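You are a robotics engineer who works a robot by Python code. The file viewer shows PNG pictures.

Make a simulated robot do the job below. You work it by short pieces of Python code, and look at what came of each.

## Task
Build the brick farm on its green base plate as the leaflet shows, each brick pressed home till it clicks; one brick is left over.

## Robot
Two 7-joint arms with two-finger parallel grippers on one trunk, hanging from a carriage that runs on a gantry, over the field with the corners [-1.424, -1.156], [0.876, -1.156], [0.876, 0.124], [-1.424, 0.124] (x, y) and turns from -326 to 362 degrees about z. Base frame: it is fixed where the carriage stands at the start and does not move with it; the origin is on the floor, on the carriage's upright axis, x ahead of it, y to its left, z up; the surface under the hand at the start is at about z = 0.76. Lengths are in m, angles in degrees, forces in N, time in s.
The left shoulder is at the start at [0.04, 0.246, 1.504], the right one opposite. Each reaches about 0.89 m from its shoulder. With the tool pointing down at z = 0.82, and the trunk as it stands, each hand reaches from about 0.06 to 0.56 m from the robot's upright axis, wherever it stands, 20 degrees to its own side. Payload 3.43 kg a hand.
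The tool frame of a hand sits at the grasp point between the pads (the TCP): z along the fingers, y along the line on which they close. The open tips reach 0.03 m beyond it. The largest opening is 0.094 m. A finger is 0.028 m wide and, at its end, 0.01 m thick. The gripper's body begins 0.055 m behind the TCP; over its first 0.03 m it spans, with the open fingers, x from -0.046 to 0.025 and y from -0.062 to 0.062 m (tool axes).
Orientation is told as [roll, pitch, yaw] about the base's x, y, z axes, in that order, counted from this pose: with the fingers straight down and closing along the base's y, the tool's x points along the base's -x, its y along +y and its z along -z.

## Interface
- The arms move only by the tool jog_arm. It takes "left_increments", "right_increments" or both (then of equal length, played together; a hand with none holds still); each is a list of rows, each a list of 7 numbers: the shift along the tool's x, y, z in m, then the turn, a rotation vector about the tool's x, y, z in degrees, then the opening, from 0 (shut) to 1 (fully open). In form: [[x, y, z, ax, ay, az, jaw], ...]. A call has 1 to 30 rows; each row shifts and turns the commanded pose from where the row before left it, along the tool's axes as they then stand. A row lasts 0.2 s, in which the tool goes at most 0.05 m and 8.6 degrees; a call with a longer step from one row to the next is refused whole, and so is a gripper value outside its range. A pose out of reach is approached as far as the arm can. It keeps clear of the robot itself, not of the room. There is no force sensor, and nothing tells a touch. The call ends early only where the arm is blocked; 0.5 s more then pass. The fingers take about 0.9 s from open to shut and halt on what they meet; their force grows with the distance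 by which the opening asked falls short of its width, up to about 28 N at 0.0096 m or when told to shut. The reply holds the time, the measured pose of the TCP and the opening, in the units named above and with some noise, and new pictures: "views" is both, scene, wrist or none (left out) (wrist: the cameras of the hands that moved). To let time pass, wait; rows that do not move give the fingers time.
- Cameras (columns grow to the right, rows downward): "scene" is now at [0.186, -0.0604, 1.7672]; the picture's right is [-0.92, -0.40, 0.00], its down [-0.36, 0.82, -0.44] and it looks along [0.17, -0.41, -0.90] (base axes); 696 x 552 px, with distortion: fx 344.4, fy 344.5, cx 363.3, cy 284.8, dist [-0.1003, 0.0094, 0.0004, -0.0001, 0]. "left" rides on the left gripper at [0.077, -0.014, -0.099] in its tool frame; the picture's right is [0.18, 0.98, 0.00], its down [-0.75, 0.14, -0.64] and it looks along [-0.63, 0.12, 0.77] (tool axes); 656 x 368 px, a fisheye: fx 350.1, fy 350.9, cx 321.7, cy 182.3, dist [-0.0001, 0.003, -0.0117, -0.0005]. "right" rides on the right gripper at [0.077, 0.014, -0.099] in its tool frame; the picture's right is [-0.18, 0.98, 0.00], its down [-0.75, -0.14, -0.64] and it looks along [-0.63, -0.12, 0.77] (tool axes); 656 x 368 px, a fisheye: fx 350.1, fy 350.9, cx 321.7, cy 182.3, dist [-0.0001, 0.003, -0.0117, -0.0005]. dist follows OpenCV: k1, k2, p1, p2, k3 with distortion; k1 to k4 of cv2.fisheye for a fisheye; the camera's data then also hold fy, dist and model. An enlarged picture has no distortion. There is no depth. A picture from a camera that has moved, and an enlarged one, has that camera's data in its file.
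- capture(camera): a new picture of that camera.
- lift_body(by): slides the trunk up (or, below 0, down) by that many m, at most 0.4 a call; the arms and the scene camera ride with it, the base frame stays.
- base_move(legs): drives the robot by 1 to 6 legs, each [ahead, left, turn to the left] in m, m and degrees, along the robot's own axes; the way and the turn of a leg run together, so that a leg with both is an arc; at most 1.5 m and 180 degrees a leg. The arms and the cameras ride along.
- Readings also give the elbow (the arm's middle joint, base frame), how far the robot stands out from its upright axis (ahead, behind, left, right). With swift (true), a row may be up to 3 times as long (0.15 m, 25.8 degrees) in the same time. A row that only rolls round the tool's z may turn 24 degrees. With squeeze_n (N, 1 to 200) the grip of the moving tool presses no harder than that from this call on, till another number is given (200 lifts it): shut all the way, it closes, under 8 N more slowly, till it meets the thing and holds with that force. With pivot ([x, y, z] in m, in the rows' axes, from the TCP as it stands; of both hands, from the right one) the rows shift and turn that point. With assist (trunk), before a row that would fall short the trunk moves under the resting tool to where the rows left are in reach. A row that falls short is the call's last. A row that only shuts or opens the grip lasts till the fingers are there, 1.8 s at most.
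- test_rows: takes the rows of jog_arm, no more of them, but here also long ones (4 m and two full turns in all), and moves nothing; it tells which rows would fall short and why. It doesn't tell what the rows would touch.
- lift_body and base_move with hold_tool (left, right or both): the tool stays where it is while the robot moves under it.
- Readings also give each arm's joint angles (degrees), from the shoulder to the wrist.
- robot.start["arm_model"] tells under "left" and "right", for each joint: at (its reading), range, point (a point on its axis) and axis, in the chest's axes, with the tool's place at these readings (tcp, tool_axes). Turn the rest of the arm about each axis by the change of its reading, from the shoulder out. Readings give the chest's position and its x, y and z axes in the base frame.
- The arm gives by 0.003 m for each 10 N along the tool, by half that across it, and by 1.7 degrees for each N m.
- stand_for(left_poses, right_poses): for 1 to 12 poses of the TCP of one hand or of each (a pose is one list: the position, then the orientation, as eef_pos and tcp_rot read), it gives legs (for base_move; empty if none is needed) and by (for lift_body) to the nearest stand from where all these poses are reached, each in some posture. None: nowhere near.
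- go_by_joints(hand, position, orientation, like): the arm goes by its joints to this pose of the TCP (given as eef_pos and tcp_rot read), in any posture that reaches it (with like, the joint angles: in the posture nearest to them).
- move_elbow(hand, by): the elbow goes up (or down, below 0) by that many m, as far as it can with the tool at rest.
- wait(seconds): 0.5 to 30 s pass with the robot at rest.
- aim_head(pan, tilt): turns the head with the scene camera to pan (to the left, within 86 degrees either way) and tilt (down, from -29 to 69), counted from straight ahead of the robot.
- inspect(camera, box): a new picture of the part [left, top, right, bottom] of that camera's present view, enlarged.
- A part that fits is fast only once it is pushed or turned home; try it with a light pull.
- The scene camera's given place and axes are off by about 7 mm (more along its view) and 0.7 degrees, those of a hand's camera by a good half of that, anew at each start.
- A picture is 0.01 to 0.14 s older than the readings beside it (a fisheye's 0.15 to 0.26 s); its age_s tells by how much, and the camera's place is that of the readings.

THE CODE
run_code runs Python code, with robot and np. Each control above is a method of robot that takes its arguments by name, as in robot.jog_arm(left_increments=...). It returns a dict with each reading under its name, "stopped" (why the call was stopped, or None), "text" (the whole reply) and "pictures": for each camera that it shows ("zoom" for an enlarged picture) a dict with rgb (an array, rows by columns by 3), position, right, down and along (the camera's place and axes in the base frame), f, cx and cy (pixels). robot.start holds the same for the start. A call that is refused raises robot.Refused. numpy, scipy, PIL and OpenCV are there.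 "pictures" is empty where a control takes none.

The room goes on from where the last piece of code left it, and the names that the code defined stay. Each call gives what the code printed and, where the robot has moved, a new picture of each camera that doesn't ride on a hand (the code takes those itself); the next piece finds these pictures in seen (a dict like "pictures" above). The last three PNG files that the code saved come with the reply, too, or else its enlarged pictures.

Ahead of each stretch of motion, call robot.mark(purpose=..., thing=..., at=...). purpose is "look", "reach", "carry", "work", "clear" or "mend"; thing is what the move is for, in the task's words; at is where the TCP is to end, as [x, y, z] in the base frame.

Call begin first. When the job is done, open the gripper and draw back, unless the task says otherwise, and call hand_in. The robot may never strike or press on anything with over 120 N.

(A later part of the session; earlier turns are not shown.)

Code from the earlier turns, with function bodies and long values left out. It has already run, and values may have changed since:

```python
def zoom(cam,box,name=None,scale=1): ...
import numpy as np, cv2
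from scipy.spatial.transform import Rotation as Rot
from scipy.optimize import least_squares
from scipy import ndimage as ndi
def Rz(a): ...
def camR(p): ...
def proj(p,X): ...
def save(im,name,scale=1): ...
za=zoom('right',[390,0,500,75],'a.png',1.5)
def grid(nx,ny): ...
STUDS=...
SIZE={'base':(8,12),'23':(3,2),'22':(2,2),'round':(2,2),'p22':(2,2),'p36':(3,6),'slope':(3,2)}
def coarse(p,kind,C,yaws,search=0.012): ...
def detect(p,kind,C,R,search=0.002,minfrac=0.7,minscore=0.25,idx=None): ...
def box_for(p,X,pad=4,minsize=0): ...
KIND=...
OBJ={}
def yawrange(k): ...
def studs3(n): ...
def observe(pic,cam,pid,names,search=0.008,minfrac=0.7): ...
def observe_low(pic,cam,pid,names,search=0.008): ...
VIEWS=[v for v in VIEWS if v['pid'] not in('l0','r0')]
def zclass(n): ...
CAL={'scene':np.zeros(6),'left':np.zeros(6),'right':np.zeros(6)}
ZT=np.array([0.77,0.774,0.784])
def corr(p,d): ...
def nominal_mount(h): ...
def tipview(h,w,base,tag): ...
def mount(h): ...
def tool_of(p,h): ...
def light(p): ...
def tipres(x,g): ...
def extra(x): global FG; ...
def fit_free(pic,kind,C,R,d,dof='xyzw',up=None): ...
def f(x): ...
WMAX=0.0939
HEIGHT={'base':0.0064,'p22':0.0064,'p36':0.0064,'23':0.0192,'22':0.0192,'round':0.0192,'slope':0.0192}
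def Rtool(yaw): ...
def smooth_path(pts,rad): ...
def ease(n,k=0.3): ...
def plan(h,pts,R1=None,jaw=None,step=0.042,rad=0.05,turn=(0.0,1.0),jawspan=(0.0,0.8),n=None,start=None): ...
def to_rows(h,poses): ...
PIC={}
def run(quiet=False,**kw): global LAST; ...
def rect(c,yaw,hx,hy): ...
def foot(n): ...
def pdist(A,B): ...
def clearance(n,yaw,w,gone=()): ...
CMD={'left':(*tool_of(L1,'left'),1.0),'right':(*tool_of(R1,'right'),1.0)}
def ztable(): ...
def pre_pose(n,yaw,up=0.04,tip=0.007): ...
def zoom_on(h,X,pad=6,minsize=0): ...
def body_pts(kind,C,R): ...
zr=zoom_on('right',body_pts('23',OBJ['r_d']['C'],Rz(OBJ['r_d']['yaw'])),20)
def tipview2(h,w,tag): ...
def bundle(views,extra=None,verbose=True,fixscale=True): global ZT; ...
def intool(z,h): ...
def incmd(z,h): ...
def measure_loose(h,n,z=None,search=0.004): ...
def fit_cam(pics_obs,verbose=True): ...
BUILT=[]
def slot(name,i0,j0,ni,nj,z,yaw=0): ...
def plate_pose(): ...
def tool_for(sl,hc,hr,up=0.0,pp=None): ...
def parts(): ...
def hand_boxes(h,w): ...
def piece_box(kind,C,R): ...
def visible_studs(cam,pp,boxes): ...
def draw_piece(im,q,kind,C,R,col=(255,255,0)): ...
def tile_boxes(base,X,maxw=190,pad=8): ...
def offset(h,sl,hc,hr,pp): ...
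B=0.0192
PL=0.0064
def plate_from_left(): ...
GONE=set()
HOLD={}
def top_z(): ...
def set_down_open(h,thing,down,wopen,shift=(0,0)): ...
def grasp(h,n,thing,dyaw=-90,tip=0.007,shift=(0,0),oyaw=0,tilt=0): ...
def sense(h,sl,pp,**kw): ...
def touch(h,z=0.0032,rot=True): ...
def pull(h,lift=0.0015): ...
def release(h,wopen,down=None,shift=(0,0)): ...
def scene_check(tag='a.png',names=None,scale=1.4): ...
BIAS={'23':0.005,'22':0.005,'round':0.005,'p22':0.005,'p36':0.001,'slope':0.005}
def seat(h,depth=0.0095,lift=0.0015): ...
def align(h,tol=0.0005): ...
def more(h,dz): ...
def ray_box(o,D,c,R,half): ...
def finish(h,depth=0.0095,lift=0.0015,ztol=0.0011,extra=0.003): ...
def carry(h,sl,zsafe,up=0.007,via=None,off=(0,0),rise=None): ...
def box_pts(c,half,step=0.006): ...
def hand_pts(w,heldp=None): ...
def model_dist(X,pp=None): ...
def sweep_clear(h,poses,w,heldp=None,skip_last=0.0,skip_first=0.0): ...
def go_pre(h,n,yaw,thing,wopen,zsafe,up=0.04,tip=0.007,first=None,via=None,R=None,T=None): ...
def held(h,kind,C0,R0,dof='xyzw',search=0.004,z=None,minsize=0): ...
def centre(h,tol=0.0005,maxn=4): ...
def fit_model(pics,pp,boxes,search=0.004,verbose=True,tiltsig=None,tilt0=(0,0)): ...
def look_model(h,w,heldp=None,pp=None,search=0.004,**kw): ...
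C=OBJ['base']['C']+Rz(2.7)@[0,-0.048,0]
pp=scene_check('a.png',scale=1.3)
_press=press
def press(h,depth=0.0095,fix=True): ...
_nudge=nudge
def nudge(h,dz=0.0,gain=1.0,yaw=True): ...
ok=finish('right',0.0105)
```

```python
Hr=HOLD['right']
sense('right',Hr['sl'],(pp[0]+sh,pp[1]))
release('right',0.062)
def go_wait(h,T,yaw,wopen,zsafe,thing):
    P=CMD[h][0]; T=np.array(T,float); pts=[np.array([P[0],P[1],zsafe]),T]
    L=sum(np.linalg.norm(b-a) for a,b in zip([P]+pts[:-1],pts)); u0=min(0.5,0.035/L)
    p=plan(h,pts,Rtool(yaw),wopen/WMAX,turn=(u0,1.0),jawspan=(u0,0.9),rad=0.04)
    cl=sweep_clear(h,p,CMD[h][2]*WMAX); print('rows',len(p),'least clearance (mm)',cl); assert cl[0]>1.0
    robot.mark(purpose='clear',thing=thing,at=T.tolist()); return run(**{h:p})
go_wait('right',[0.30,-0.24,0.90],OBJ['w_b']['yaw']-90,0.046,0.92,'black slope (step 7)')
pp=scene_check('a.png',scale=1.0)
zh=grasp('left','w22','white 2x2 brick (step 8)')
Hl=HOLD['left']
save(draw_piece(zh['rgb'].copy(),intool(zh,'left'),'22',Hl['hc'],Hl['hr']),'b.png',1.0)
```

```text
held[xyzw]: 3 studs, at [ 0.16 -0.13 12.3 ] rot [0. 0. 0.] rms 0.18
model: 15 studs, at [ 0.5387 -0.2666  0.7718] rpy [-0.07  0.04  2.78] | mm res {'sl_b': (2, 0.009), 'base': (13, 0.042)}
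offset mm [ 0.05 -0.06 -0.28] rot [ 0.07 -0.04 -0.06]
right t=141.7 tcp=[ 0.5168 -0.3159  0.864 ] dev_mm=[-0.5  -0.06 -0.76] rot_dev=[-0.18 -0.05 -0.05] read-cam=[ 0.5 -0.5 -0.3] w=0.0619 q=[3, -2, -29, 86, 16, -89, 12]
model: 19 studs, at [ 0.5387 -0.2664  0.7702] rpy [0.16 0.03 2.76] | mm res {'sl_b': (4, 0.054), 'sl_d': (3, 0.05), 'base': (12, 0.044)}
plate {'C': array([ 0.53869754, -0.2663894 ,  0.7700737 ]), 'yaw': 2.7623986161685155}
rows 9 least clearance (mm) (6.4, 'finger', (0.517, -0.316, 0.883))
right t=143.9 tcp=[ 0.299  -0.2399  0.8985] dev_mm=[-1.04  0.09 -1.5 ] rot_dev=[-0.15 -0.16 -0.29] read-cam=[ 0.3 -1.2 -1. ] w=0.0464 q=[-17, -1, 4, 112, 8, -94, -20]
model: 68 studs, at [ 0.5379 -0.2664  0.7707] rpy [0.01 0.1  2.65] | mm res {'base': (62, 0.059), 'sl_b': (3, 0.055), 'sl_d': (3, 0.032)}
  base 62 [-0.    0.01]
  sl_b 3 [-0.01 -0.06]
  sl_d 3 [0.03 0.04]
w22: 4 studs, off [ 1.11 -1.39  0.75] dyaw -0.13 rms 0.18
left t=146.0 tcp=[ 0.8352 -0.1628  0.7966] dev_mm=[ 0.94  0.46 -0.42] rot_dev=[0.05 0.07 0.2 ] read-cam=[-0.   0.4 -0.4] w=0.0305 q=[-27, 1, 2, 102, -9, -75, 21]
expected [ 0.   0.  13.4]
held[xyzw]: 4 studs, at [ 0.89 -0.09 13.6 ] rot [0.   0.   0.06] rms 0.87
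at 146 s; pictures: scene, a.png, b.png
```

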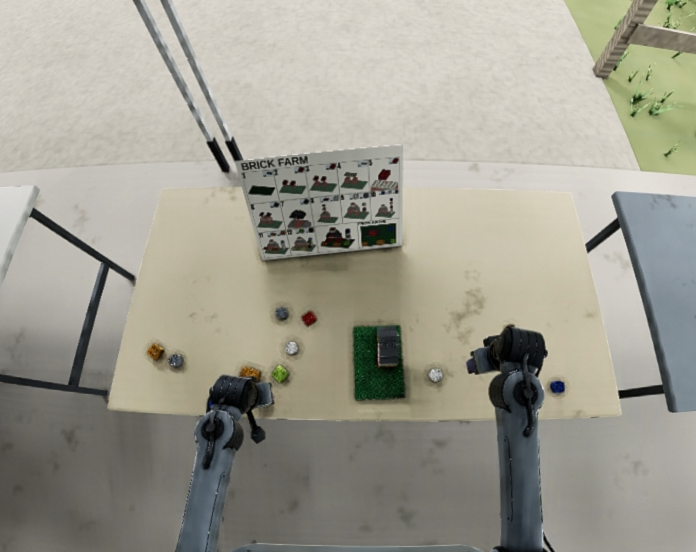

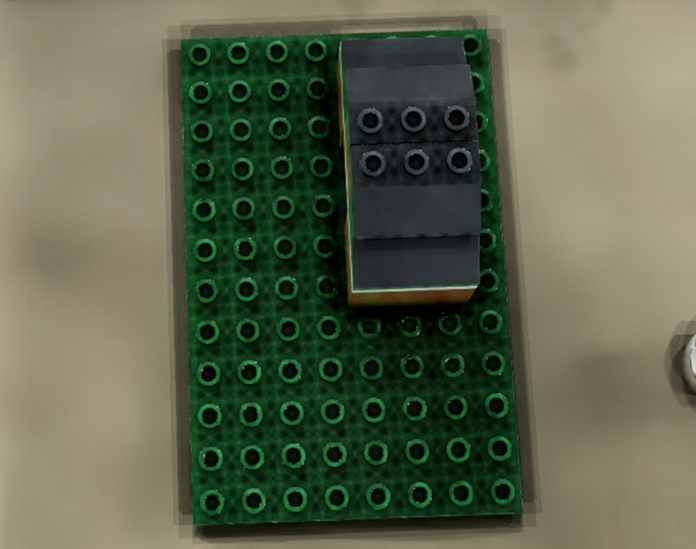

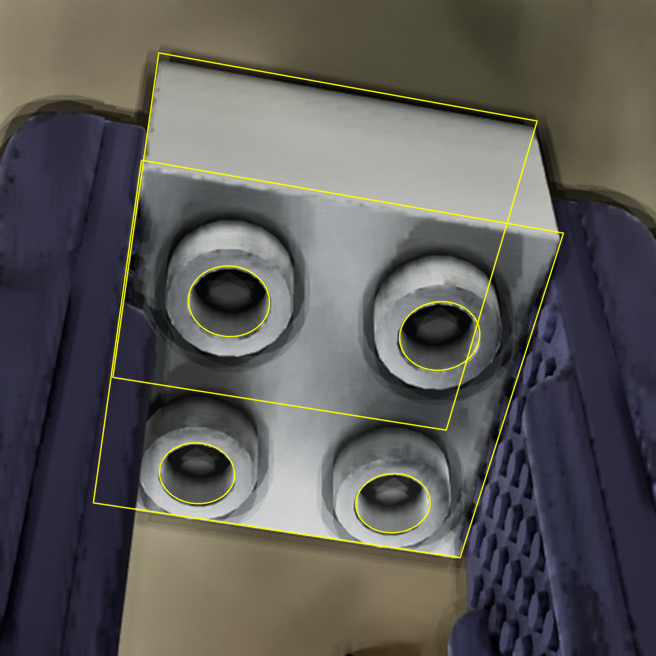

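```python
lib6 = r'''
DIM=dict(gap=0.00022,hs=0.0044,dh=0.0)
def edge_model(kind,C,R,cam,dim=None,tool_w=None):
    """edge points (object frame), their tangents and tags, as far as they are in sight"""
    dim=dim or DIM; hx,hy=np.array(SIZE[kind])*0.008-dim['gap']; H=HEIGHT[kind]+dim['dh']; hs=dim['hs']; o=R.T@(cam-C); P=[];T=[];G=[]
    def seg(a,b,tag,m=0.0015):
        a=np.array(a);b=np.array(b);L=np.linalg.norm(b-a); t=(b-a)/L
        for s in np.arange(m,L-m+1e-9,0.001): P.append(a+t*s);T.append(t);G.append(tag)
    if kind=='round':
        for a in np.arange(0,2*np.pi,0.07):
            n=np.array([np.cos(a),np.sin(a),0]); t=np.array([-n[1],n[0],0]); P.append(n*hx-[0,0,hs]);T.append(t);G.append('top')
            if n@(o-n*hx)>0.012: P.append(n*hx-[0,0,hs+H]);T.append(t);G.append('bot')
    else:
        cs=[(hx,hy),(-hx,hy),(-hx,-hy),(hx,-hy)]; face=[]
        for i in range(4):
            a,b=cs[i],cs[(i+1)%4]; m=(np.array(a)+b)/2; n=m/np.linalg.norm(m); face.append(n@(o[:2]-m)>0.01)
            seg([*a,-hs],[*b,-hs],'top')
            if face[-1]: seg([*a,-hs-H],[*b,-hs-H],'bot')
        for i in range(4):
            if face[i] or face[i-1]: seg([*cs[i],-hs],[*cs[i],-hs-H],'vert',0.001)
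    P=np.array(P);T=np.array(T);G=np.array(G); ok=np.ones(len(P),bool)
    for s in STUDS[kind]:
        for zz in np.linspace(-hs,0.0003,5):
            Q=P+(o-P)*((zz-P[:,2])/(o[2]-P[:,2]))[:,None]; ok&=np.hypot(*(Q[:,:2]-s).T)>0.0054
    if tool_w:
        X=C+P@R.T
        for sy in(-1,1):
            for c_,h_ in(([0,sy*(tool_w/2+0.004),0.0],[0.0145,0.0055,0.031]),([0,sy*(tool_w/2+0.002),-0.013],[0.0155,0.0065,0.03])):
                ok&=~ray_box(cam,(X-cam)*1.004,np.array(c_),np.eye(3),np.array(h_))
    P,T,G=P[ok],T[ok],G[ok]
    a=np.arange(0,2*np.pi,np.pi/18)
    for s in STUDS[kind]:
        P=np.vstack([P,np.c_[s[0]+0.00302*np.cos(a),s[1]+0.00302*np.sin(a),0*a]]); T=np.vstack([T,np.c_[-np.sin(a),np.cos(a),0*a]]); G=np.r_[G,['hole']*len(a)]
    return P,T,G
def edge_find(q,C,R,P,T,G,rng):
    X=C+P@R.T; uv=proj(q,X); t=proj(q,X+1e-4*T@R.T)-uv; t/=np.linalg.norm(t,axis=1)[:,None]; n=np.c_[-t[:,1],t[:,0]]
    out=np.cross(T,[0,0,1.]); sgn=np.sign(((proj(q,X+1e-4*out@R.T)-uv)*n).sum(1)); n=n*np.where(G=='hole',sgn,1)[:,None]
    ppm=q['f']/np.linalg.norm(C-q['position'])*1e-3; k=np.arange(-rng*1e3*ppm-3,rng*1e3*ppm+3.01,0.25)
    img=q['rgb'].astype(np.float32); prof=0
    for b in np.linspace(-1,1,5):
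        w=np.where(G=='hole',0.15,0.45)[:,None,None]*ppm
        U=(uv[:,None]+n[:,None]*k[None,:,None]+t[:,None]*b*w).astype(np.float32); prof=prof+cv2.remap(img,U[...,0],U[...,1],cv2.INTER_CUBIC)/5
    g=ndi.gaussian_filter1d(prof,5,axis=1,order=1,mode='nearest')*4; m=np.linalg.norm(g,axis=2)
    m=np.where((G=='hole')[:,None],np.clip(g.sum(2)/1.7,0,None),m)
    mw=m*np.exp(-0.5*(k/(rng*1e3*ppm))**2)[None]; i=mw.argmax(1); st=m[np.arange(len(m)),i]
    w=np.clip(m-0.6*st[:,None],0,None)*(np.abs(np.arange(len(k))[None]-i[:,None])<10); off=(w*k).sum(1)/(w.sum(1)+1e-9)
    H_,W_=img.shape[:2]; ok=(st>2.5)&(i>6)&(i<len(k)-7)&(uv[:,0]>8)&(uv[:,0]<W_-8)&(uv[:,1]>8)&(uv[:,1]<H_-8)
    return uv+n*off[:,None],n,st,ok,ppm
def edge_fit(q,kind,C,R,tool_w=None,verbose=True,free_tilt=False,up=None):
    for rng in(0.0009,0.0005,0.0004):
        P,T,G=edge_model(kind,C,R,q['position'],tool_w=tool_w); e,n,st,ok,ppm=edge_find(q,C,R,P,T,G,rng)
        P,G,e,n,st=P[ok],G[ok],e[ok],n[ok],st[ok]; wt=np.minimum(1,st/np.where(G=='hole',max(6,np.percentile(st[G=='hole'],50)),6))*np.where(G=='hole',0.8,1.0)
        def pose(x): return C+x[:3]*1e-3,R@Rot.from_rotvec(np.radians([x[4],x[5],x[3]] if free_tilt else [0,0,x[3]])).as_matrix()
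        def res(x):
            c,r=pose(x); return ((proj(q,c+P@r.T)-e)*n).sum(1)/ppm
        x=np.zeros(6 if free_tilt else 4); w2=wt.copy()
        for sc in(0.3,0.15,0.08,0.08):
            x=least_squares(lambda x:res(x)*w2,x).x; w2=wt/np.sqrt(1+(res(x)/sc)**2)**1.5
        r_=res(x); C,R=pose(x)
    if verbose: print('  edges:',{g:(int((G==g).sum()),round(float(np.median(r_[G==g])),3),round(float(np.median(np.abs(r_[G==g]))),3)) for g in dict.fromkeys(G.tolist())})
    edge_fit.last=(e,r_,G)
    return C,R
def show_edges(z,q,kind,C,R,tag,scale=1.2):
    im=(255*(z['rgb']/255.)**0.7).astype(np.uint8); e,r_,G=edge_fit.last
    for p,r1 in zip(e,r_): cv2.circle(im,(int(round(p[0]*8)),int(round(p[1]*8))),12,(0,255,0) if abs(r1)<0.12 else (255,0,255),-1,cv2.LINE_AA,3)
    save(im,tag,scale)
'''
open('lib6.py','w').write(lib6); exec(lib6)
# check the edge model on loose red bricks whose studs were measured well
for z,h,n in((za,'right','r_c'),(zr,'right','r_d')):
    q=corr(z,CAL[h]); o=OBJ[n]; d=detect(q,'23',o['C'],Rz(o['yaw']),0.004); c,r_,e=fit_free(q,'23',o['C'],Rz(o['yaw']),d)
    c2,r2=edge_fit(q,'23',c,r_); print(n,((c2-c)*1e3).round(2),np.degrees(Rot.from_matrix(r2@r_.T).as_rotvec()).round(2))
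show_edges(z,q,'23',c2,r2,'a.png')
q=intool(zh,'left'); c2,r2=edge_fit(q,'22',Hl['hc'],Hl['hr'],0.032); print((c2*1e3).round(2),(Hl['hc']*1e3).round(2),np.degrees(Rot.from_matrix(r2@Hl['hr0'].T).as_rotvec()).round(2))
show_edges(zh,q,'22',c2,r2,'b.png')
```

```text
edges: {'top': (148, -0.028, 0.091), 'bot': (74, 0.204, 0.204), 'vert': (54, -0.094, 0.11), 'hole': (216, 0.06, 0.089)}
r_c [ 0.45 -0.44 -1.14] [ 0.    0.   -0.19]
  edges: {'top': (133, 0.019, 0.074), 'bot': (45, 0.275, 0.275), 'vert': (36, -0.041, 0.071), 'hole': (216, 0.011, 0.062)}
r_d [ 0.12 -0.19 -0.31] [ 0.   0.  -0.1]
  edges: {'top': (38, 0.11, 0.116), 'bot': (29, 0.018, 0.018), 'vert': (36, -0.04, 0.058), 'hole': (144, -0.033, 0.084)}
[1.000e-02 2.000e-02 1.443e+01] [ 0.89 -0.09 13.6 ] [0. 0. 0.]
at 146 s; pictures: a.png, b.png
```

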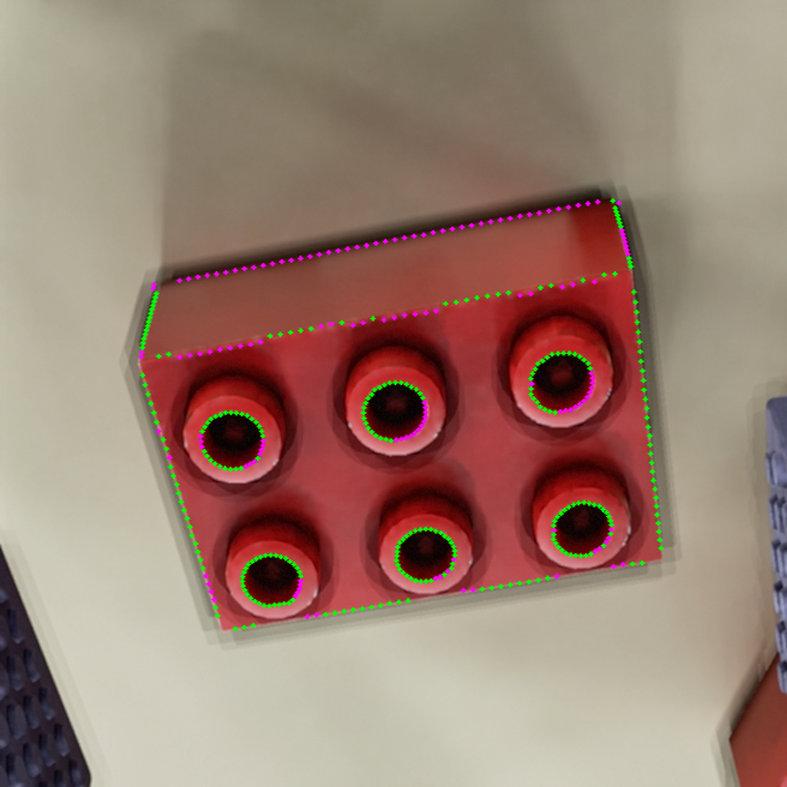

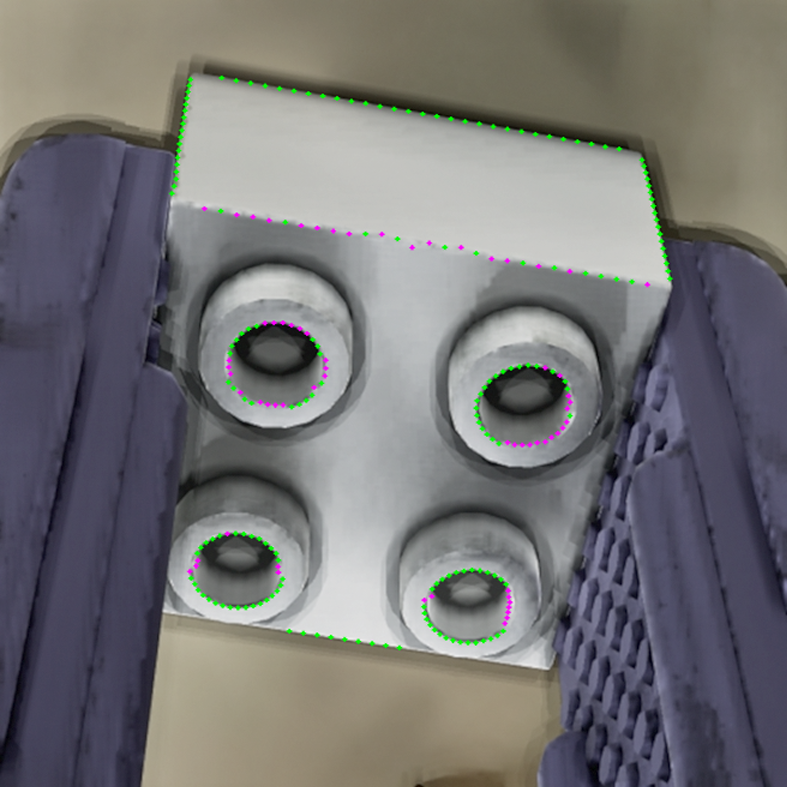

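```python
data=[]
for v in VIEWS:
    if v['cam']=='scene' or v['pid'] in('l0','r0'): continue
    for n in {o[0] for o in v['obs']}:
        if KIND[n] not in('23','22') or n=='w22' or sum(o[0]==n for o in v['obs'])<len(STUDS[KIND[n]]): continue
        q=corr(v['pic'],CAL[v['cam']]); o=OBJ[n]; d=[dict(k=k,uv=u) for m,k,u in v['obs'] if m==n]
        c,r_,e=fit_free(q,KIND[n],o['C'],Rz(o['yaw']),d); ppm=q['f']/np.linalg.norm(c-q['position'])*1e-3
        if ppm>4: data.append((n,v['pid'],q,c,r_)); print(n,v['pid'],round(ppm,1),round(e,2))
rows=[]
for n,pid,q,c,r_ in data:
    k=KIND[n]; P,T,G=edge_model(k,c,r_,q['position']); e,nn,st,ok,ppm=edge_find(q,c,r_,P,T,G,0.0007); ok&=G!='hole'
    hx,hy=np.array(SIZE[k])*0.008-DIM['gap']
    def rr(P1): return ((proj(q,c+P1@r_.T)-e)*nn).sum(1)/ppm
    r0=rr(P); inx=-np.sign(P[:,0])*(np.abs(np.abs(P[:,0])-hx)<1e-6); iny=-np.sign(P[:,1])*(np.abs(np.abs(P[:,1])-hy)<1e-6)
    Jg=(rr(P+1e-4*np.c_[inx,iny,0*inx])-r0)/0.1; Jh=(rr(P-[0,0,1e-4])-r0)/0.1
    rows.append(np.c_[r0,Jg,Jh,Jh*(G=='bot')][ok])
M=np.vstack(rows); s_=least_squares(lambda x:M[:,0]+M[:,1:]@x,np.zeros(3),loss='cauchy',f_scale=0.07); print('d gap, d hs, d height (mm)',s_.x,np.median(np.abs(s_.fun)))
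```

```text
r_c r1 5.7 0.07
r_d r1 7.3 0.12
r_d r2 8.3 0.11
r_b l2 8.2 0.16
d gap, d hs, d height (mm) [ 0.00369584  0.04915725 -1.02618205] 0.07582200996600202
at 146 s; pictures: none, as the robot has not moved
```

```python
DIM['hs']=0.00445
_em=edge_model; USEBOT=[False]
def edge_model(kind,C,R,cam,dim=None,tool_w=None):
    P,T,G=_em(kind,C,R,cam,dim,tool_w); k=np.ones(len(G),bool) if USEBOT[0] else G!='bot'
    return P[k],T[k],G[k]
_held2=held
def held(h,kind,C0,R0,dof='xyzw',search=0.004,z=None,minsize=0):
    if kind not in('22','round','p22'): return _held2(h,kind,C0,R0,dof,search,z,minsize)
    if z is None: z=zoom(h,box_for(intool(PIC[h],h),body_pts(kind,C0,R0),10,minsize))
    q=intool(z,h); d=detect(q,kind,C0,R0,search,minfrac=0.5,minscore=0.15)
    if len(d)>=3: c1,r1,e=fit_free(q,kind,C0,R0,d)
    else: c1,r1=C0,R0
    USEBOT[0]=bool(kind!='round' and CMD[h][0][2]>0.803)
    c,r_=edge_fit(q,kind,c1,r1,0.032)
    print(f"held: {len(d)} studs give {(c1*1e3).round(2)}, with edges {(c*1e3).round(2)} rot {np.degrees(Rot.from_matrix(r_@R0.T).as_rotvec()).round(2)}")
    return c,r_,z,d
Hl['hc'],Hl['hr'],_,_=held('left','22',Hl['hc'],Hl['hr0'],z=zh)
carry('left',slot('w22',3,2,2,2,5*B+PL,0),0.935,0.007,rise=0.885)
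show_edges(Hl['z'],intool(Hl['z'],'left'),'22',Hl['hc'],Hl['hr'],'b.png',1.0)
save(PIC['left']['rgb'],'a.png',1.2)
```

```text
edges: {'top': (38, 0.156, 0.156), 'vert': (36, -0.015, 0.029), 'hole': (144, -0.03, 0.075)}
held: 4 studs give [ 0.32 -0.02 14.16], with edges [ 1.400e-01 -1.000e-02  1.425e+01] rot [0.   0.   0.05]
rows 16 least clearance to the model on the way (mm) (28.4, 'piece', (0.528, -0.298, 0.919))
left t=149.3 tcp=[ 0.5221 -0.2981  0.8941] dev_mm=[-2.17  1.12  0.33] rot_dev=[ 0.11  0.01 -0.11] read-cam=[ 3.7 -1.1 -1. ] w=0.0305 q=[9, -8, -40, 80, -4, -92, 46]
  edges: {'top': (38, 0.191, 0.195), 'bot': (29, 0.015, 0.015), 'vert': (36, -0.013, 0.032), 'hole': (144, -0.038, 0.076)}
held: 4 studs give [ 0.04 -0.   14.46], with edges [ 0.14  0.   14.16] rot [ 0.    0.   -0.07]
model: 15 studs, at [ 0.5389 -0.268   0.768 ] rpy [-0.17  0.08  2.73] | mm res {'base': (15, 0.053)}
offset mm [-0.17  1.31  9.01] rot [ 0.17 -0.08  0.11]
at 149 s; pictures: scene, b.png, a.png
```

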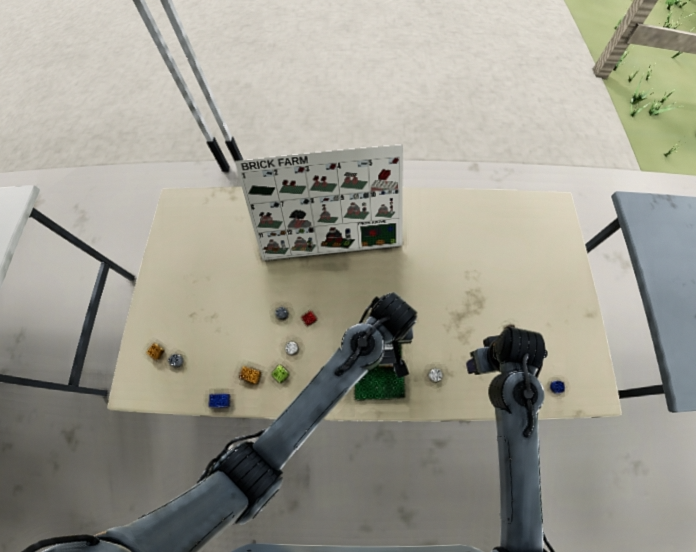

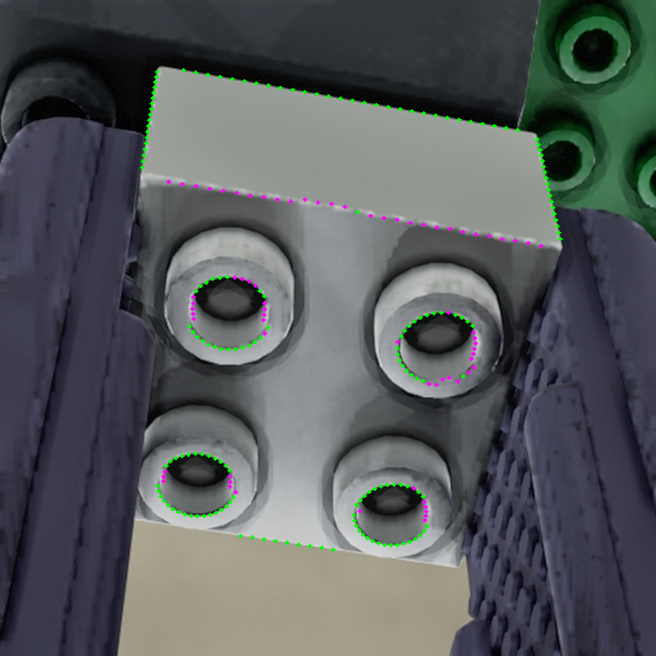

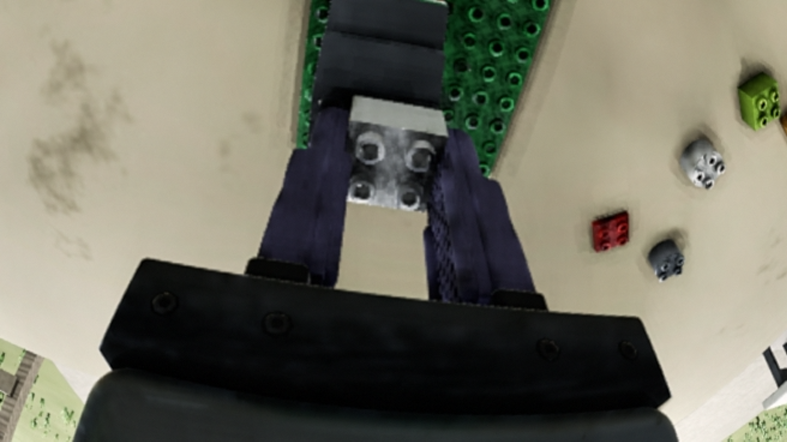

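```python
ok=align('left') and finish('left',0.008,lift=0.0012); print(ok)
save(HOLD['left']['z']['rgb'],'b.png',0.8)
```

```text
left t=149.9 tcp=[ 0.5225 -0.3004  0.8902] dev_mm=[-1.99  0.17  0.42] rot_dev=[ 0.06 -0.03 -0.01] read-cam=[ 1.9 -0.  -0.9] w=0.0305 q=[9, -8, -40, 80, -4, -92, 46]
  edges: {'top': (38, 0.202, 0.202), 'bot': (29, 0.015, 0.015), 'vert': (36, -0.015, 0.034), 'hole': (143, -0.039, 0.076)}
held: 4 studs give [ 1.200e-01 -1.000e-02  1.434e+01], with edges [ 0.15  0.   14.15] rot [0. 0. 0.]
model: 15 studs, at [ 0.5387 -0.2681  0.7694] rpy [-0.15  0.12  2.71] | mm res {'base': (15, 0.042)}
offset mm [0.13 0.17 3.75] rot [ 0.15 -0.12  0.13]
left t=150.5 tcp=[ 0.5225 -0.3004  0.8898] dev_mm=[-1.9   0.31  0.91] rot_dev=[ 0.1  -0.03 -0.02] read-cam=[ 1.9 -0.1 -1. ] w=0.0305 q=[9, -8, -39, 79, -4, -92, 46]
  edges: {'top': (38, 0.203, 0.203), 'bot': (29, 0.015, 0.015), 'vert': (36, -0.013, 0.032), 'hole': (143, -0.037, 0.072)}
held: 4 studs give [ 0.14 -0.02 14.3 ], with edges [ 0.15  0.   14.15] rot [ 0.  0. -0.]
model: 13 studs, at [ 0.5386 -0.2677  0.7686] rpy [-0.18  0.15  2.66] | mm res {'base': (13, 0.036)}
offset mm [ 0.08 -0.49  3.55] rot [ 0.18 -0.15  0.18]
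left t=151.6 tcp=[ 0.5231 -0.3007  0.8864] dev_mm=[-1.23 -0.45  9.85] rot_dev=[ 0.13 -0.06 -0.15] read-cam=[ 0.8  0.7 -1.4] w=0.0305 q=[10, -8, -39, 78, -4, -91, 46]
  edges: {'top': (38, 0.192, 0.195), 'bot': (29, 0.017, 0.017), 'vert': (36, -0.023, 0.046), 'hole': (144, -0.034, 0.076)}
held: 4 studs give [-1.000e-02  3.000e-02  1.446e+01], with edges [ 0.11  0.03 14.18] rot [ 0.    0.   -0.03]
model: 12 studs, at [ 0.5386 -0.2671  0.7598] rpy [-0.2   0.08  2.69] | mm res {'base': (12, 0.032)}
offset mm [ 0.04 -0.6   0.06] rot [ 0.2  -0.08  0.18]
left t=152.3 tcp=[ 0.5246 -0.2987  0.8874] dev_mm=[ 0.28  1.55 -0.91] rot_dev=[ 0.21 -0.1   0.03] read-cam=[ 0.9 -1.5 -1.9] w=0.0305 q=[9, -8, -40, 79, -3, -92, 46]
  edges: {'top': (38, 0.194, 0.198), 'bot': (29, 0.017, 0.017), 'vert': (36, -0.013, 0.039), 'hole': (143, -0.034, 0.074)}
held: 4 studs give [ 0.11  0.   14.31], with edges [1.100e-01 1.000e-02 1.418e+01] rot [0. 0. 0.]
model: 13 studs, at [ 0.5386 -0.267   0.7721] rpy [-0.24  0.2   2.64] | mm res {'base': (13, 0.035)}
offset mm [-0.06 -0.75 -0.47] rot [ 0.24 -0.2   0.22]
True
at 152 s; pictures: scene, b.png
```

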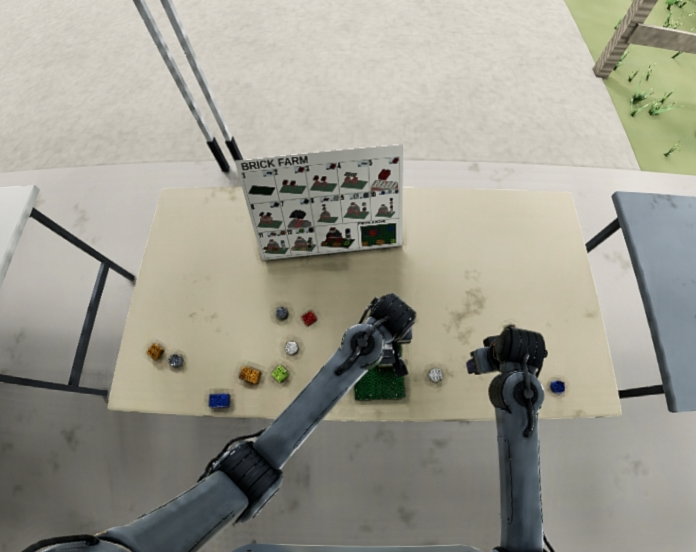

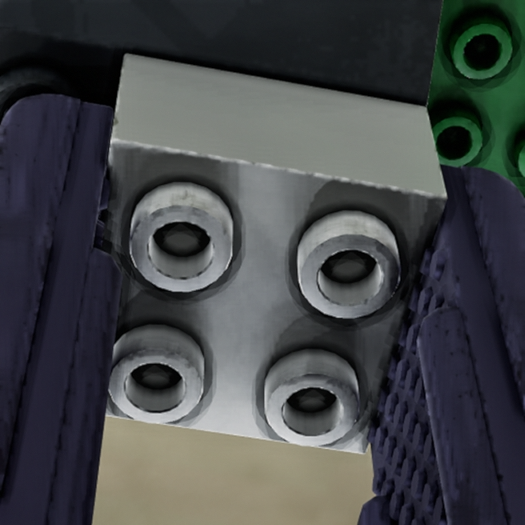

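```python
release('left',0.046)
yw=OBJ['rp']['yaw']-90; print(yw,clearance('rp',yw,0.046,GONE))
go_pre('left','rp',yw,'red 2x2 plate (step 8)',0.046,0.945,up=0.03,tip=0.001)
pp=scene_check('a.png',scale=1.0)
zh=grasp('left','rp','red 2x2 plate (step 8)',tip=0.0007)
Hl=HOLD['left']; show_edges(zh,intool(zh,'left'),'p22',Hl['hc'],Hl['hr'],'b.png',1.0)
```

```text
left t=153.2 tcp=[ 0.5252 -0.3002  0.8855] dev_mm=[ 0.92  0.11 -0.87] rot_dev=[ 0.13 -0.15  0.06] read-cam=[ 0.2 -0.5 -0.2] w=0.0465 q=[9, -8, -40, 79, -3, -91, 46]
model: 13 studs, at [ 0.5383 -0.2674  0.7705] rpy [0.01 0.16 2.71] | mm res {'base': (12, 0.045), 'w22': (1, 0.014)}
plate {'C': array([ 0.53830608, -0.26735046,  0.7700737 ]), 'yaw': 2.712413275131968}
-54.08037475570696 (26.2, 'g_b')
rows 10 least clearance (mm) (6.4, 'finger', (0.525, -0.3, 0.905))
left t=155.8 tcp=[ 0.7303 -0.3835  0.818 ] dev_mm=[ 0.62 -0.63 -2.32] rot_dev=[ 0.27  0.1  -0.14] read-cam=[-0.9 -0.   0.5] w=0.0465 q=[11, -2, -12, 69, 0, -81, 48]
model: 67 studs, at [ 0.5384 -0.2657  0.7708] rpy [0.06 0.09 2.64] | mm res {'base': (62, 0.074), 'sl_b': (1, 0.029), 'w22': (4, 0.047)}
  base 62 [-0.    0.01]
  sl_b 1 [-0.01 -0.04]
  w22 4 [ 0.01 -0.01]
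rp: 4 studs, off [-0.32  1.48  1.62] dyaw 0.18 rms 0.40
left t=157.4 tcp=[ 0.7293 -0.3812  0.7895] dev_mm=[-0.04  0.14 -2.15] rot_dev=[0.14 0.16 0.15] read-cam=[ 1.3 -1.2  0.2] w=0.0311 q=[12, -3, -12, 63, 0, -76, 48]
expected [ 0.   0.  19.9]
  edges: {'top': (38, 0.006, 0.027), 'hole': (144, -0.06, 0.135)}
held: 4 studs give [-1.19  0.03 21.19], with edges [-1.9   0.09 21.86] rot [0.   0.   0.12]
at 157 s; pictures: scene, a.png, b.png
```

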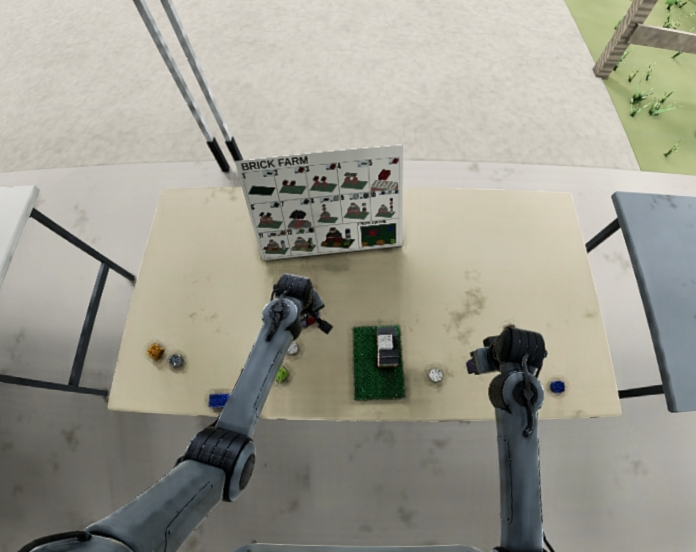

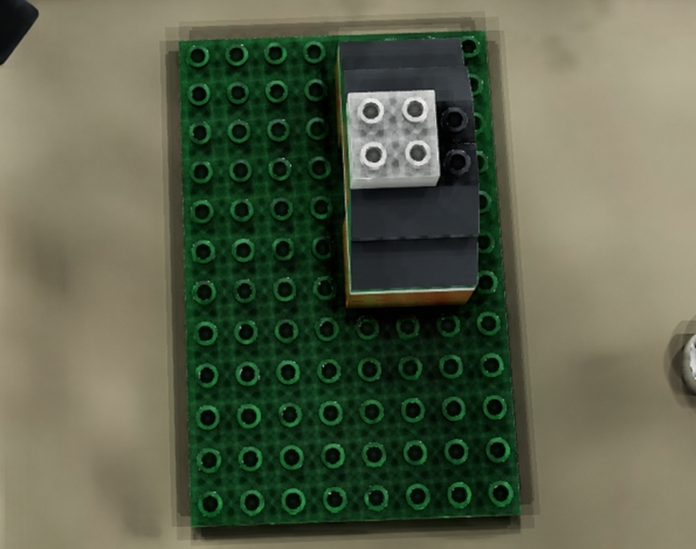

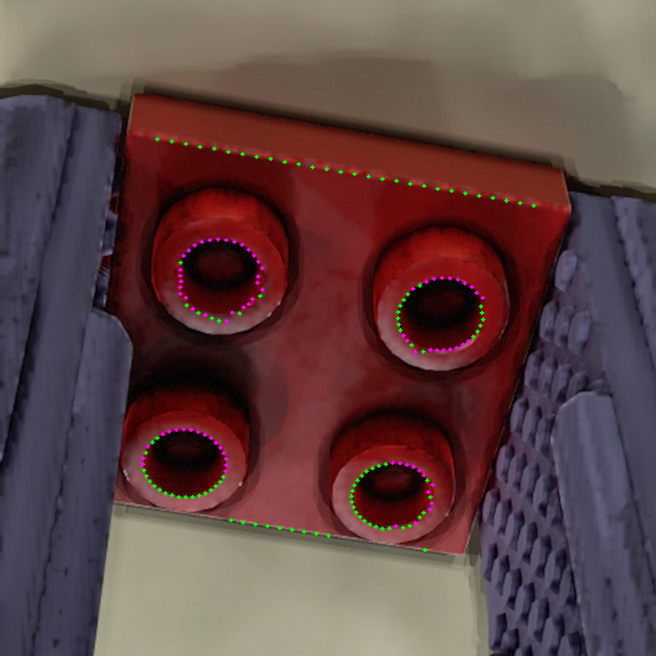

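```python
def scene_height(h,verbose=True):
    """camera correction from the loose pieces and the model in the hand camera's view; returns the table's height in the command frame"""
    base=incmd(PIC[h],h); P,R,_=CMD[h]; boxes=hand_boxes(h,0.034); po=[]
    for n in OBJ:
        if n in GONE or n=='base': continue
        X=studs3(n); uv=proj(base,X); v=base['position']-X
        if not((uv[:,0]>8)&(uv[:,0]<648)&(uv[:,1]>-5)&(uv[:,1]<300)).all() or (v[:,2]/np.linalg.norm(v,axis=1)).min()<0.4: continue
        if any(ray_box(base['position'],X-base['position'],*b).any() for b in boxes): continue
        q=incmd(zoom(h,box_for(base,X,14,60)),h); o=OBJ[n]; d=detect(q,KIND[n],o['C'],Rz(o['yaw']),0.005)
        if len(d)>=3: po.append((q,X[[x['k'] for x in d]],np.array([x['uv'] for x in d]),n))
    if verbose: print('uses',[p[3] for p in po])
    if len(po)<2: return None
    Rm=tool_of(PIC[h],h)[1]; rv0=camR(base).T@np.degrees(Rot.from_matrix(Rm@R.T).as_rotvec())
    def f(x):
        d=np.r_[x[:3]*1e-3,np.radians(x[3:])]
        return np.concatenate([((proj(corr(p,d),X)-uv)/(p['f']/np.linalg.norm(X[0]-p['position'])*1e-3)/0.25).ravel() for p,X,uv,n in po]+[(x[3:]-rv0)/0.08,x[:3]/1.5])
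    s=least_squares(f,np.zeros(6)); sh=camR(base)@s.x[:3]; cov=np.linalg.inv(s.jac.T@s.jac)[:3,:3]; sd=np.sqrt(np.diag(camR(base)@cov@camR(base).T))
    if verbose: print('hand is off its command by',sh.round(2),'+-',sd.round(2),'rms',np.sqrt((s.fun**2).mean()).round(2))
    return sh*1e-3
sh=scene_height('left')
if sh is not None: print('stud top in the tool frame',(CMD['left'][0][2]+sh[2]-ZT[1])*1e3)
save(PIC['left']['rgb'],'a.png',1.2)
```

```text
uses ['w_a']
at 157 s; pictures: a.png
```

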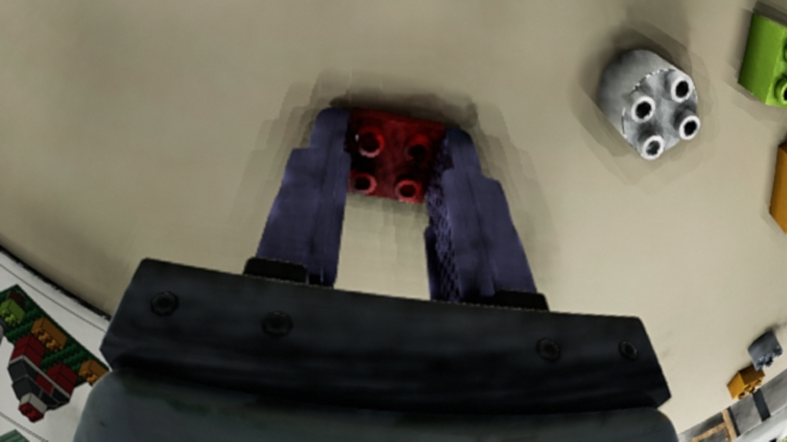

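```python
def edge_model(kind,C,R,cam,dim=None,tool_w=None):
    P,T,G=_em(kind,C,R,cam,dim,None); k=np.ones(len(G),bool) if USEBOT[0] else G!='bot'; G=G.astype('U8')
    o=R.T@(cam-C); hx,hy=np.array(SIZE[kind])*0.008-DIM['gap']
    if kind!='round':
        # the top edge toward the camera is a bevel, not an outline: leave it out
        N=np.cross(T,[0,0,1.]); k&=~((G=='top')&(((o-P)*N).sum(1)>0.004))
    if tool_w:
        X=C+P@R.T
        for sy in(-1,1):
            for c_,h_ in(([0,sy*(tool_w/2+0.0045),0.0],[0.0132,0.0055,0.030]),([0,sy*(tool_w/2+0.002),-0.014],[0.0145,0.0062,0.03])):
                k&=(G=='hole')|~ray_box(cam,(X-cam)*1.0006,np.array(c_),np.eye(3),np.array(h_))
    return P[k],T[k],G[k]
Hl['hc'],Hl['hr'],_,_=held('left','p22',Hl['hc'],Hl['hr0'],z=zh)
carry('left',slot('rp',3,2,2,2,5*B+2*PL,0),0.945,0.007,rise=0.90)
show_edges(Hl['z'],intool(Hl['z'],'left'),'p22',Hl['hc'],Hl['hr'],'b.png',1.0)
```

```text
edges: {'top': (12, -0.054, 0.056), 'vert': (10, -0.004, 0.028), 'hole': (144, -0.05, 0.077)}
held: 4 studs give [-1.2   0.03 21.19], with edges [-0.97 -0.05 20.65] rot [0.   0.   0.19]
rows 13 least clearance to the model on the way (mm) (29.0, 'piece', (0.531, -0.302, 0.933))
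left t=160.1 tcp=[ 0.5217 -0.2984  0.9061] dev_mm=[-2.15  0.67 -0.4 ] rot_dev=[-0.12  0.13 -0.14] read-cam=[ 2.6 -0.1 -0.5] w=0.0311 q=[9, -8, -39, 82, -5, -94, 47]
  edges: {'bot': (29, 0.022, 0.022), 'top': (11, 0.032, 0.032), 'vert': (10, -0.012, 0.084), 'hole': (144, -0.056, 0.071)}
held: 4 studs give [-1.35  0.05 21.2 ], with edges [-1.63  0.04 21.61] rot [ 0.    0.   -0.02]
model: 15 studs, at [ 0.5393 -0.2664  0.7685] rpy [ 0.08 -0.08  2.81] | mm res {'base': (15, 0.04)}
offset mm [-0.88 -1.41  7.66] rot [-0.08  0.08 -0.08]
at 160 s; pictures: scene, b.png
```

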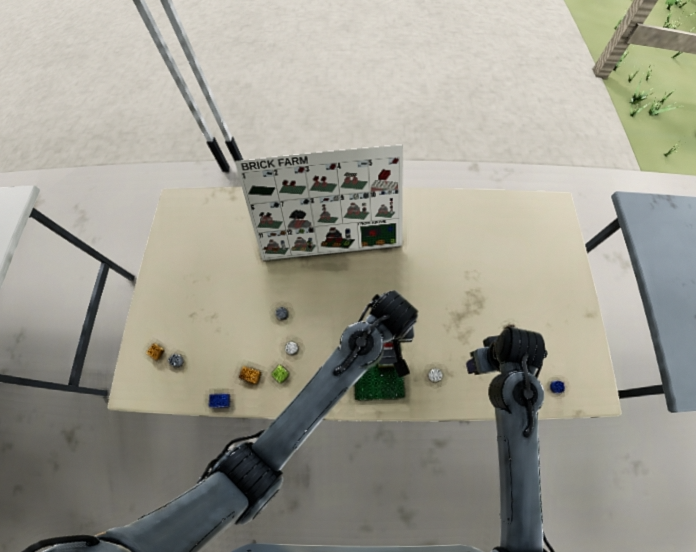

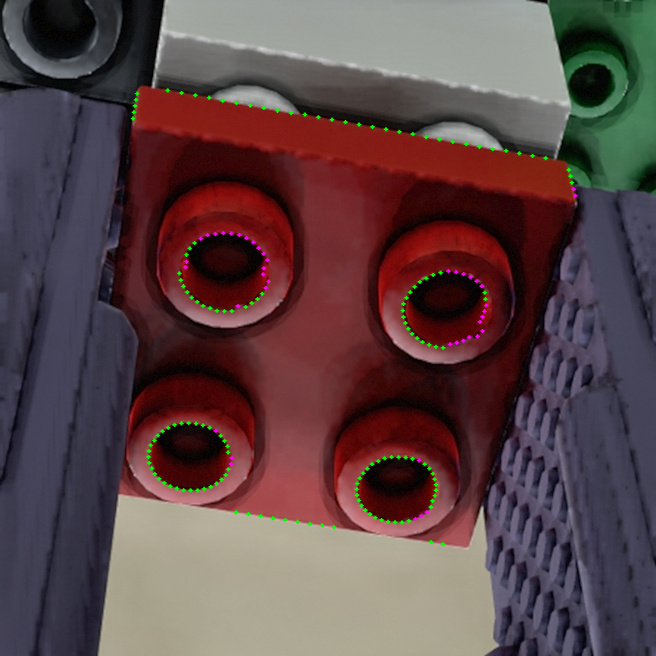

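```python
def held(h,kind,C0,R0,dof='xyzw',search=0.004,z=None,minsize=0):
    if kind not in('22','round','p22'): return _held2(h,kind,C0,R0,dof,search,z,minsize)
    if z is None: z=zoom(h,box_for(intool(PIC[h],h),body_pts(kind,C0,R0),10,minsize))
    q=intool(z,h); d=detect(q,kind,C0,R0,search,minfrac=0.5,minscore=0.15)
    if len(d)>=3: c1,r1,e=fit_free(q,kind,C0,R0,d)
    else: c1,r1=C0,R0
    USEBOT[0]=False
    c2,r_=edge_fit(q,kind,c1,r1,0.032,verbose=False)
    c=0.5*(c2+c1-(c1-q['position'])*BIAS[kind])+[0.0002,0,0]
    print(f"held: {len(d)} studs give {(c1*1e3).round(2)}, edges {(c2*1e3).round(2)}, taken {(c*1e3).round(2)} rot {np.degrees(Rot.from_matrix(r_@R0.T).as_rotvec()).round(2)}")
    return c,r_,z,d
sense('left',HOLD['left']['sl'],HOLD['left']['pp'])
ok=align('left'); print(ok)
save(HOLD['left']['z']['rgb'],'b.png',0.8)
```

```text
held: 4 studs give [-1.24  0.05 20.98], edges [-1.210e+00 -1.000e-02  2.096e+01], taken [-8.400e-01 -1.000e-02  2.067e+01] rot [ 0.  0. -0.]
model: 20 studs, at [ 0.5393 -0.2664  0.7686] rpy [ 0.16 -0.03  2.84] | mm res {'base': (19, 0.047), 'sl_b': (1, 0.018)}
offset mm [-0.98 -0.46  8.55] rot [-0.16  0.03 -0.11]
left t=160.6 tcp=[ 0.5241 -0.2989  0.9034] dev_mm=[-0.69 -0.27  0.36] rot_dev=[-0.14  0.16 -0.15] read-cam=[0.4 0.3 1. ] w=0.0311 q=[9, -8, -39, 82, -5, -94, 47]
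held: 4 studs give [-1.22  0.04 20.98], edges [-1.230e+00 -2.000e-02  2.102e+01], taken [-0.84 -0.03 20.7 ] rot [0.   0.   0.02]
model: 15 studs, at [ 0.5395 -0.2657  0.768 ] rpy [ 0.08 -0.07  2.82] | mm res {'base': (15, 0.033)}
offset mm [-0.16 -0.82  5.63] rot [-0.08  0.07 -0.11]
left t=161.1 tcp=[ 0.524  -0.2989  0.9034] dev_mm=[-0.9  -1.15  3.17] rot_dev=[-0.11  0.1  -0.15] read-cam=[0.4 0.2 1. ] w=0.0311 q=[9, -8, -39, 82, -5, -94, 47]
held: 4 studs give [-1.21  0.04 20.97], edges [-1.16 -0.04 20.91], taken [-0.79 -0.03 20.64] rot [ 0.   0.  -0.1]
model: 15 studs, at [ 0.5392 -0.265   0.7663] rpy [ 0.06 -0.03  2.8 ] | mm res {'base': (15, 0.034)}
offset mm [ 0.18 -0.68  4.5 ] rot [-0.06  0.03  0.01]
left t=161.6 tcp=[ 0.5252 -0.2992  0.9035] dev_mm=[ 0.46 -2.14  5.22] rot_dev=[ 0.1  -0.02 -0.12] read-cam=[-0.9  0.4  0.8] w=0.0311 q=[9, -8, -39, 82, -5, -94, 47]
held: 4 studs give [-1.18  0.04 20.92], edges [-1.15 -0.03 20.9 ], taken [-0.78 -0.03 20.61] rot [ 0.  0. -0.]
model: 15 studs, at [ 0.539  -0.2645  0.7639] rpy [-0.08  0.05  2.79] | mm res {'base': (15, 0.04)}
offset mm [ 0.04 -0.78  4.87] rot [ 0.08 -0.05  0.02]
left t=162.1 tcp=[ 0.5251 -0.2996  0.9033] dev_mm=[ 0.44 -3.28  5.55] rot_dev=[-0.16  0.06 -0.17] read-cam=[-0.8  1.   1.1] w=0.0311 q=[9, -8, -39, 82, -5, -94, 47]
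held: 4 studs give [-1.23  0.05 20.97], edges [-1.15 -0.03 20.89], taken [-0.8  -0.03 20.63] rot [0. 0. 0.]
model: 15 studs, at [ 0.5389 -0.2637  0.7639] rpy [0.01 0.02 2.84] | mm res {'base': (15, 0.034)}
offset mm [ 0.1  -0.63  4.43] rot [-0.01 -0.02 -0.03]
left t=162.6 tcp=[ 0.525  -0.2996  0.9033] dev_mm=[ 0.49 -3.91  6.06] rot_dev=[-0.17  0.06 -0.15] read-cam=[-0.7  1.   1.1] w=0.0311 q=[9, -8, -39, 82, -5, -94, 47]
held: 4 studs give [-1.24  0.05 21.  ], edges [-1.190e+00 -2.000e-02  2.095e+01], taken [-8.200e-01 -2.000e-02  2.068e+01] rot [0.   0.   0.02]
model: 15 studs, at [ 0.5388 -0.2628  0.7633] rpy [0.1  0.01 2.79] | mm res {'base': (15, 0.028)}
offset mm [ 0.07 -0.83  4.54] rot [-0.1  -0.01  0.01]
False
at 163 s; pictures: scene, b.png
```

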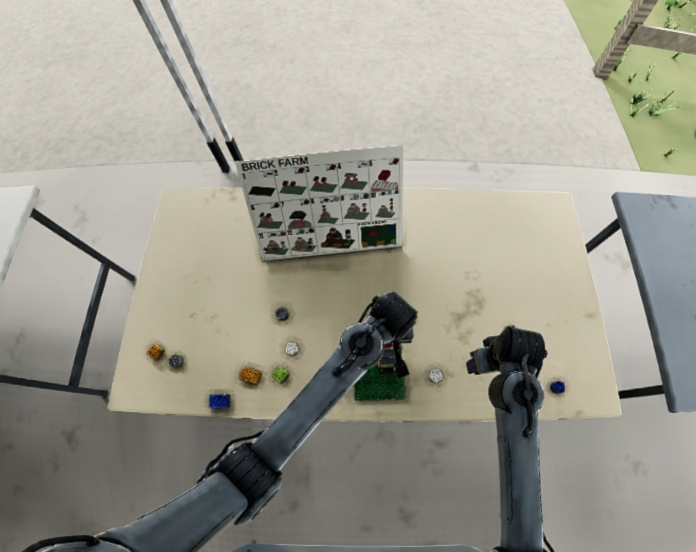

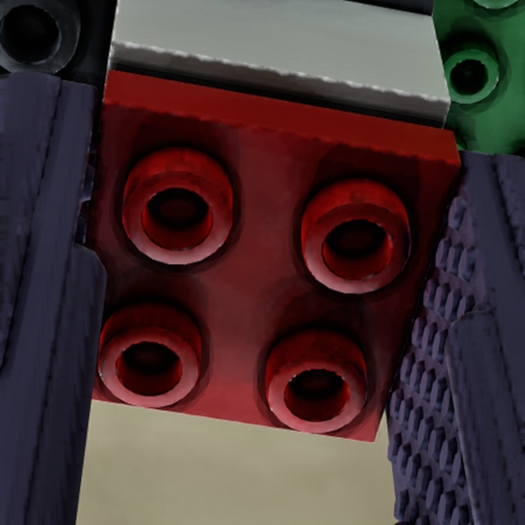

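```python
Hl=HOLD['left']; pp=Hl['pp']; w=[p for p in BUILT if p['name']=='w22'][0]
Cw,Rw=pp[0]+pp[1]@w['c'],pp[1]
z=zoom('left',[270,50,400,180]); q=incmd(z,'left')
im=(255*(z['rgb']/255.)**0.7).astype(np.uint8)
draw_piece(im,q,'22',Cw,Rw,(0,255,255)); draw_piece(im,intool(z,'left'),'p22',Hl['hc'],Hl['hr'])
save(im,'a.png',1.5)
```

```text
at 163 s; pictures: a.png
```

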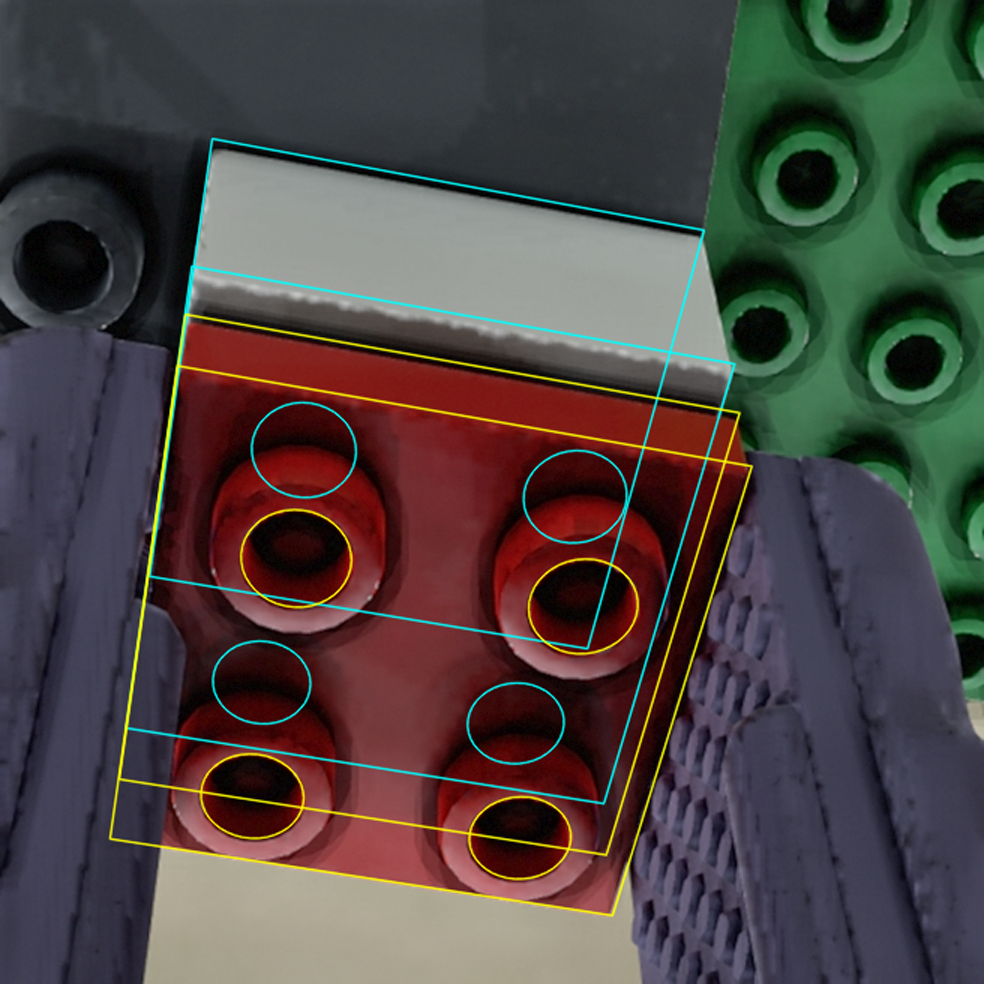

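```python
P,R,_=CMD['left']; T=P+[0.0003,-0.0021,0.0052]
robot.mark(purpose='work',thing=Hl['thing'],at=T.tolist())
run(left=[(T-[0,0,0.0015],R,0.0),(T,R,0.0),(T,R,0.0)])
sense('left',Hl['sl'],(np.array([0.5393,-0.2657,0.768]),pp[1]))
```

```text
left t=163.3 tcp=[ 0.5233 -0.296   0.9033] dev_mm=[-1.51  1.82  0.89] rot_dev=[-0.21  0.12 -0.15] read-cam=[ 1.9 -2.2 -1. ] w=0.0311 q=[9, -8, -39, 82, -5, -94, 47]
held: 4 studs give [-1.24  0.04 20.99], edges [-1.23e+00 -2.00e-02  2.10e+01], taken [-0.84 -0.03 20.7 ] rot [0.   0.   0.05]
model: 15 studs, at [ 0.5393 -0.2657  0.7696] rpy [ 0.1  -0.07  2.67] | mm res {'base': (15, 0.027)}
offset mm [ 0.06 -0.08  3.43] rot [-0.1   0.07  0.08]
at 163 s; pictures: scene, 540_zoom.png, 541_zoom.png
```

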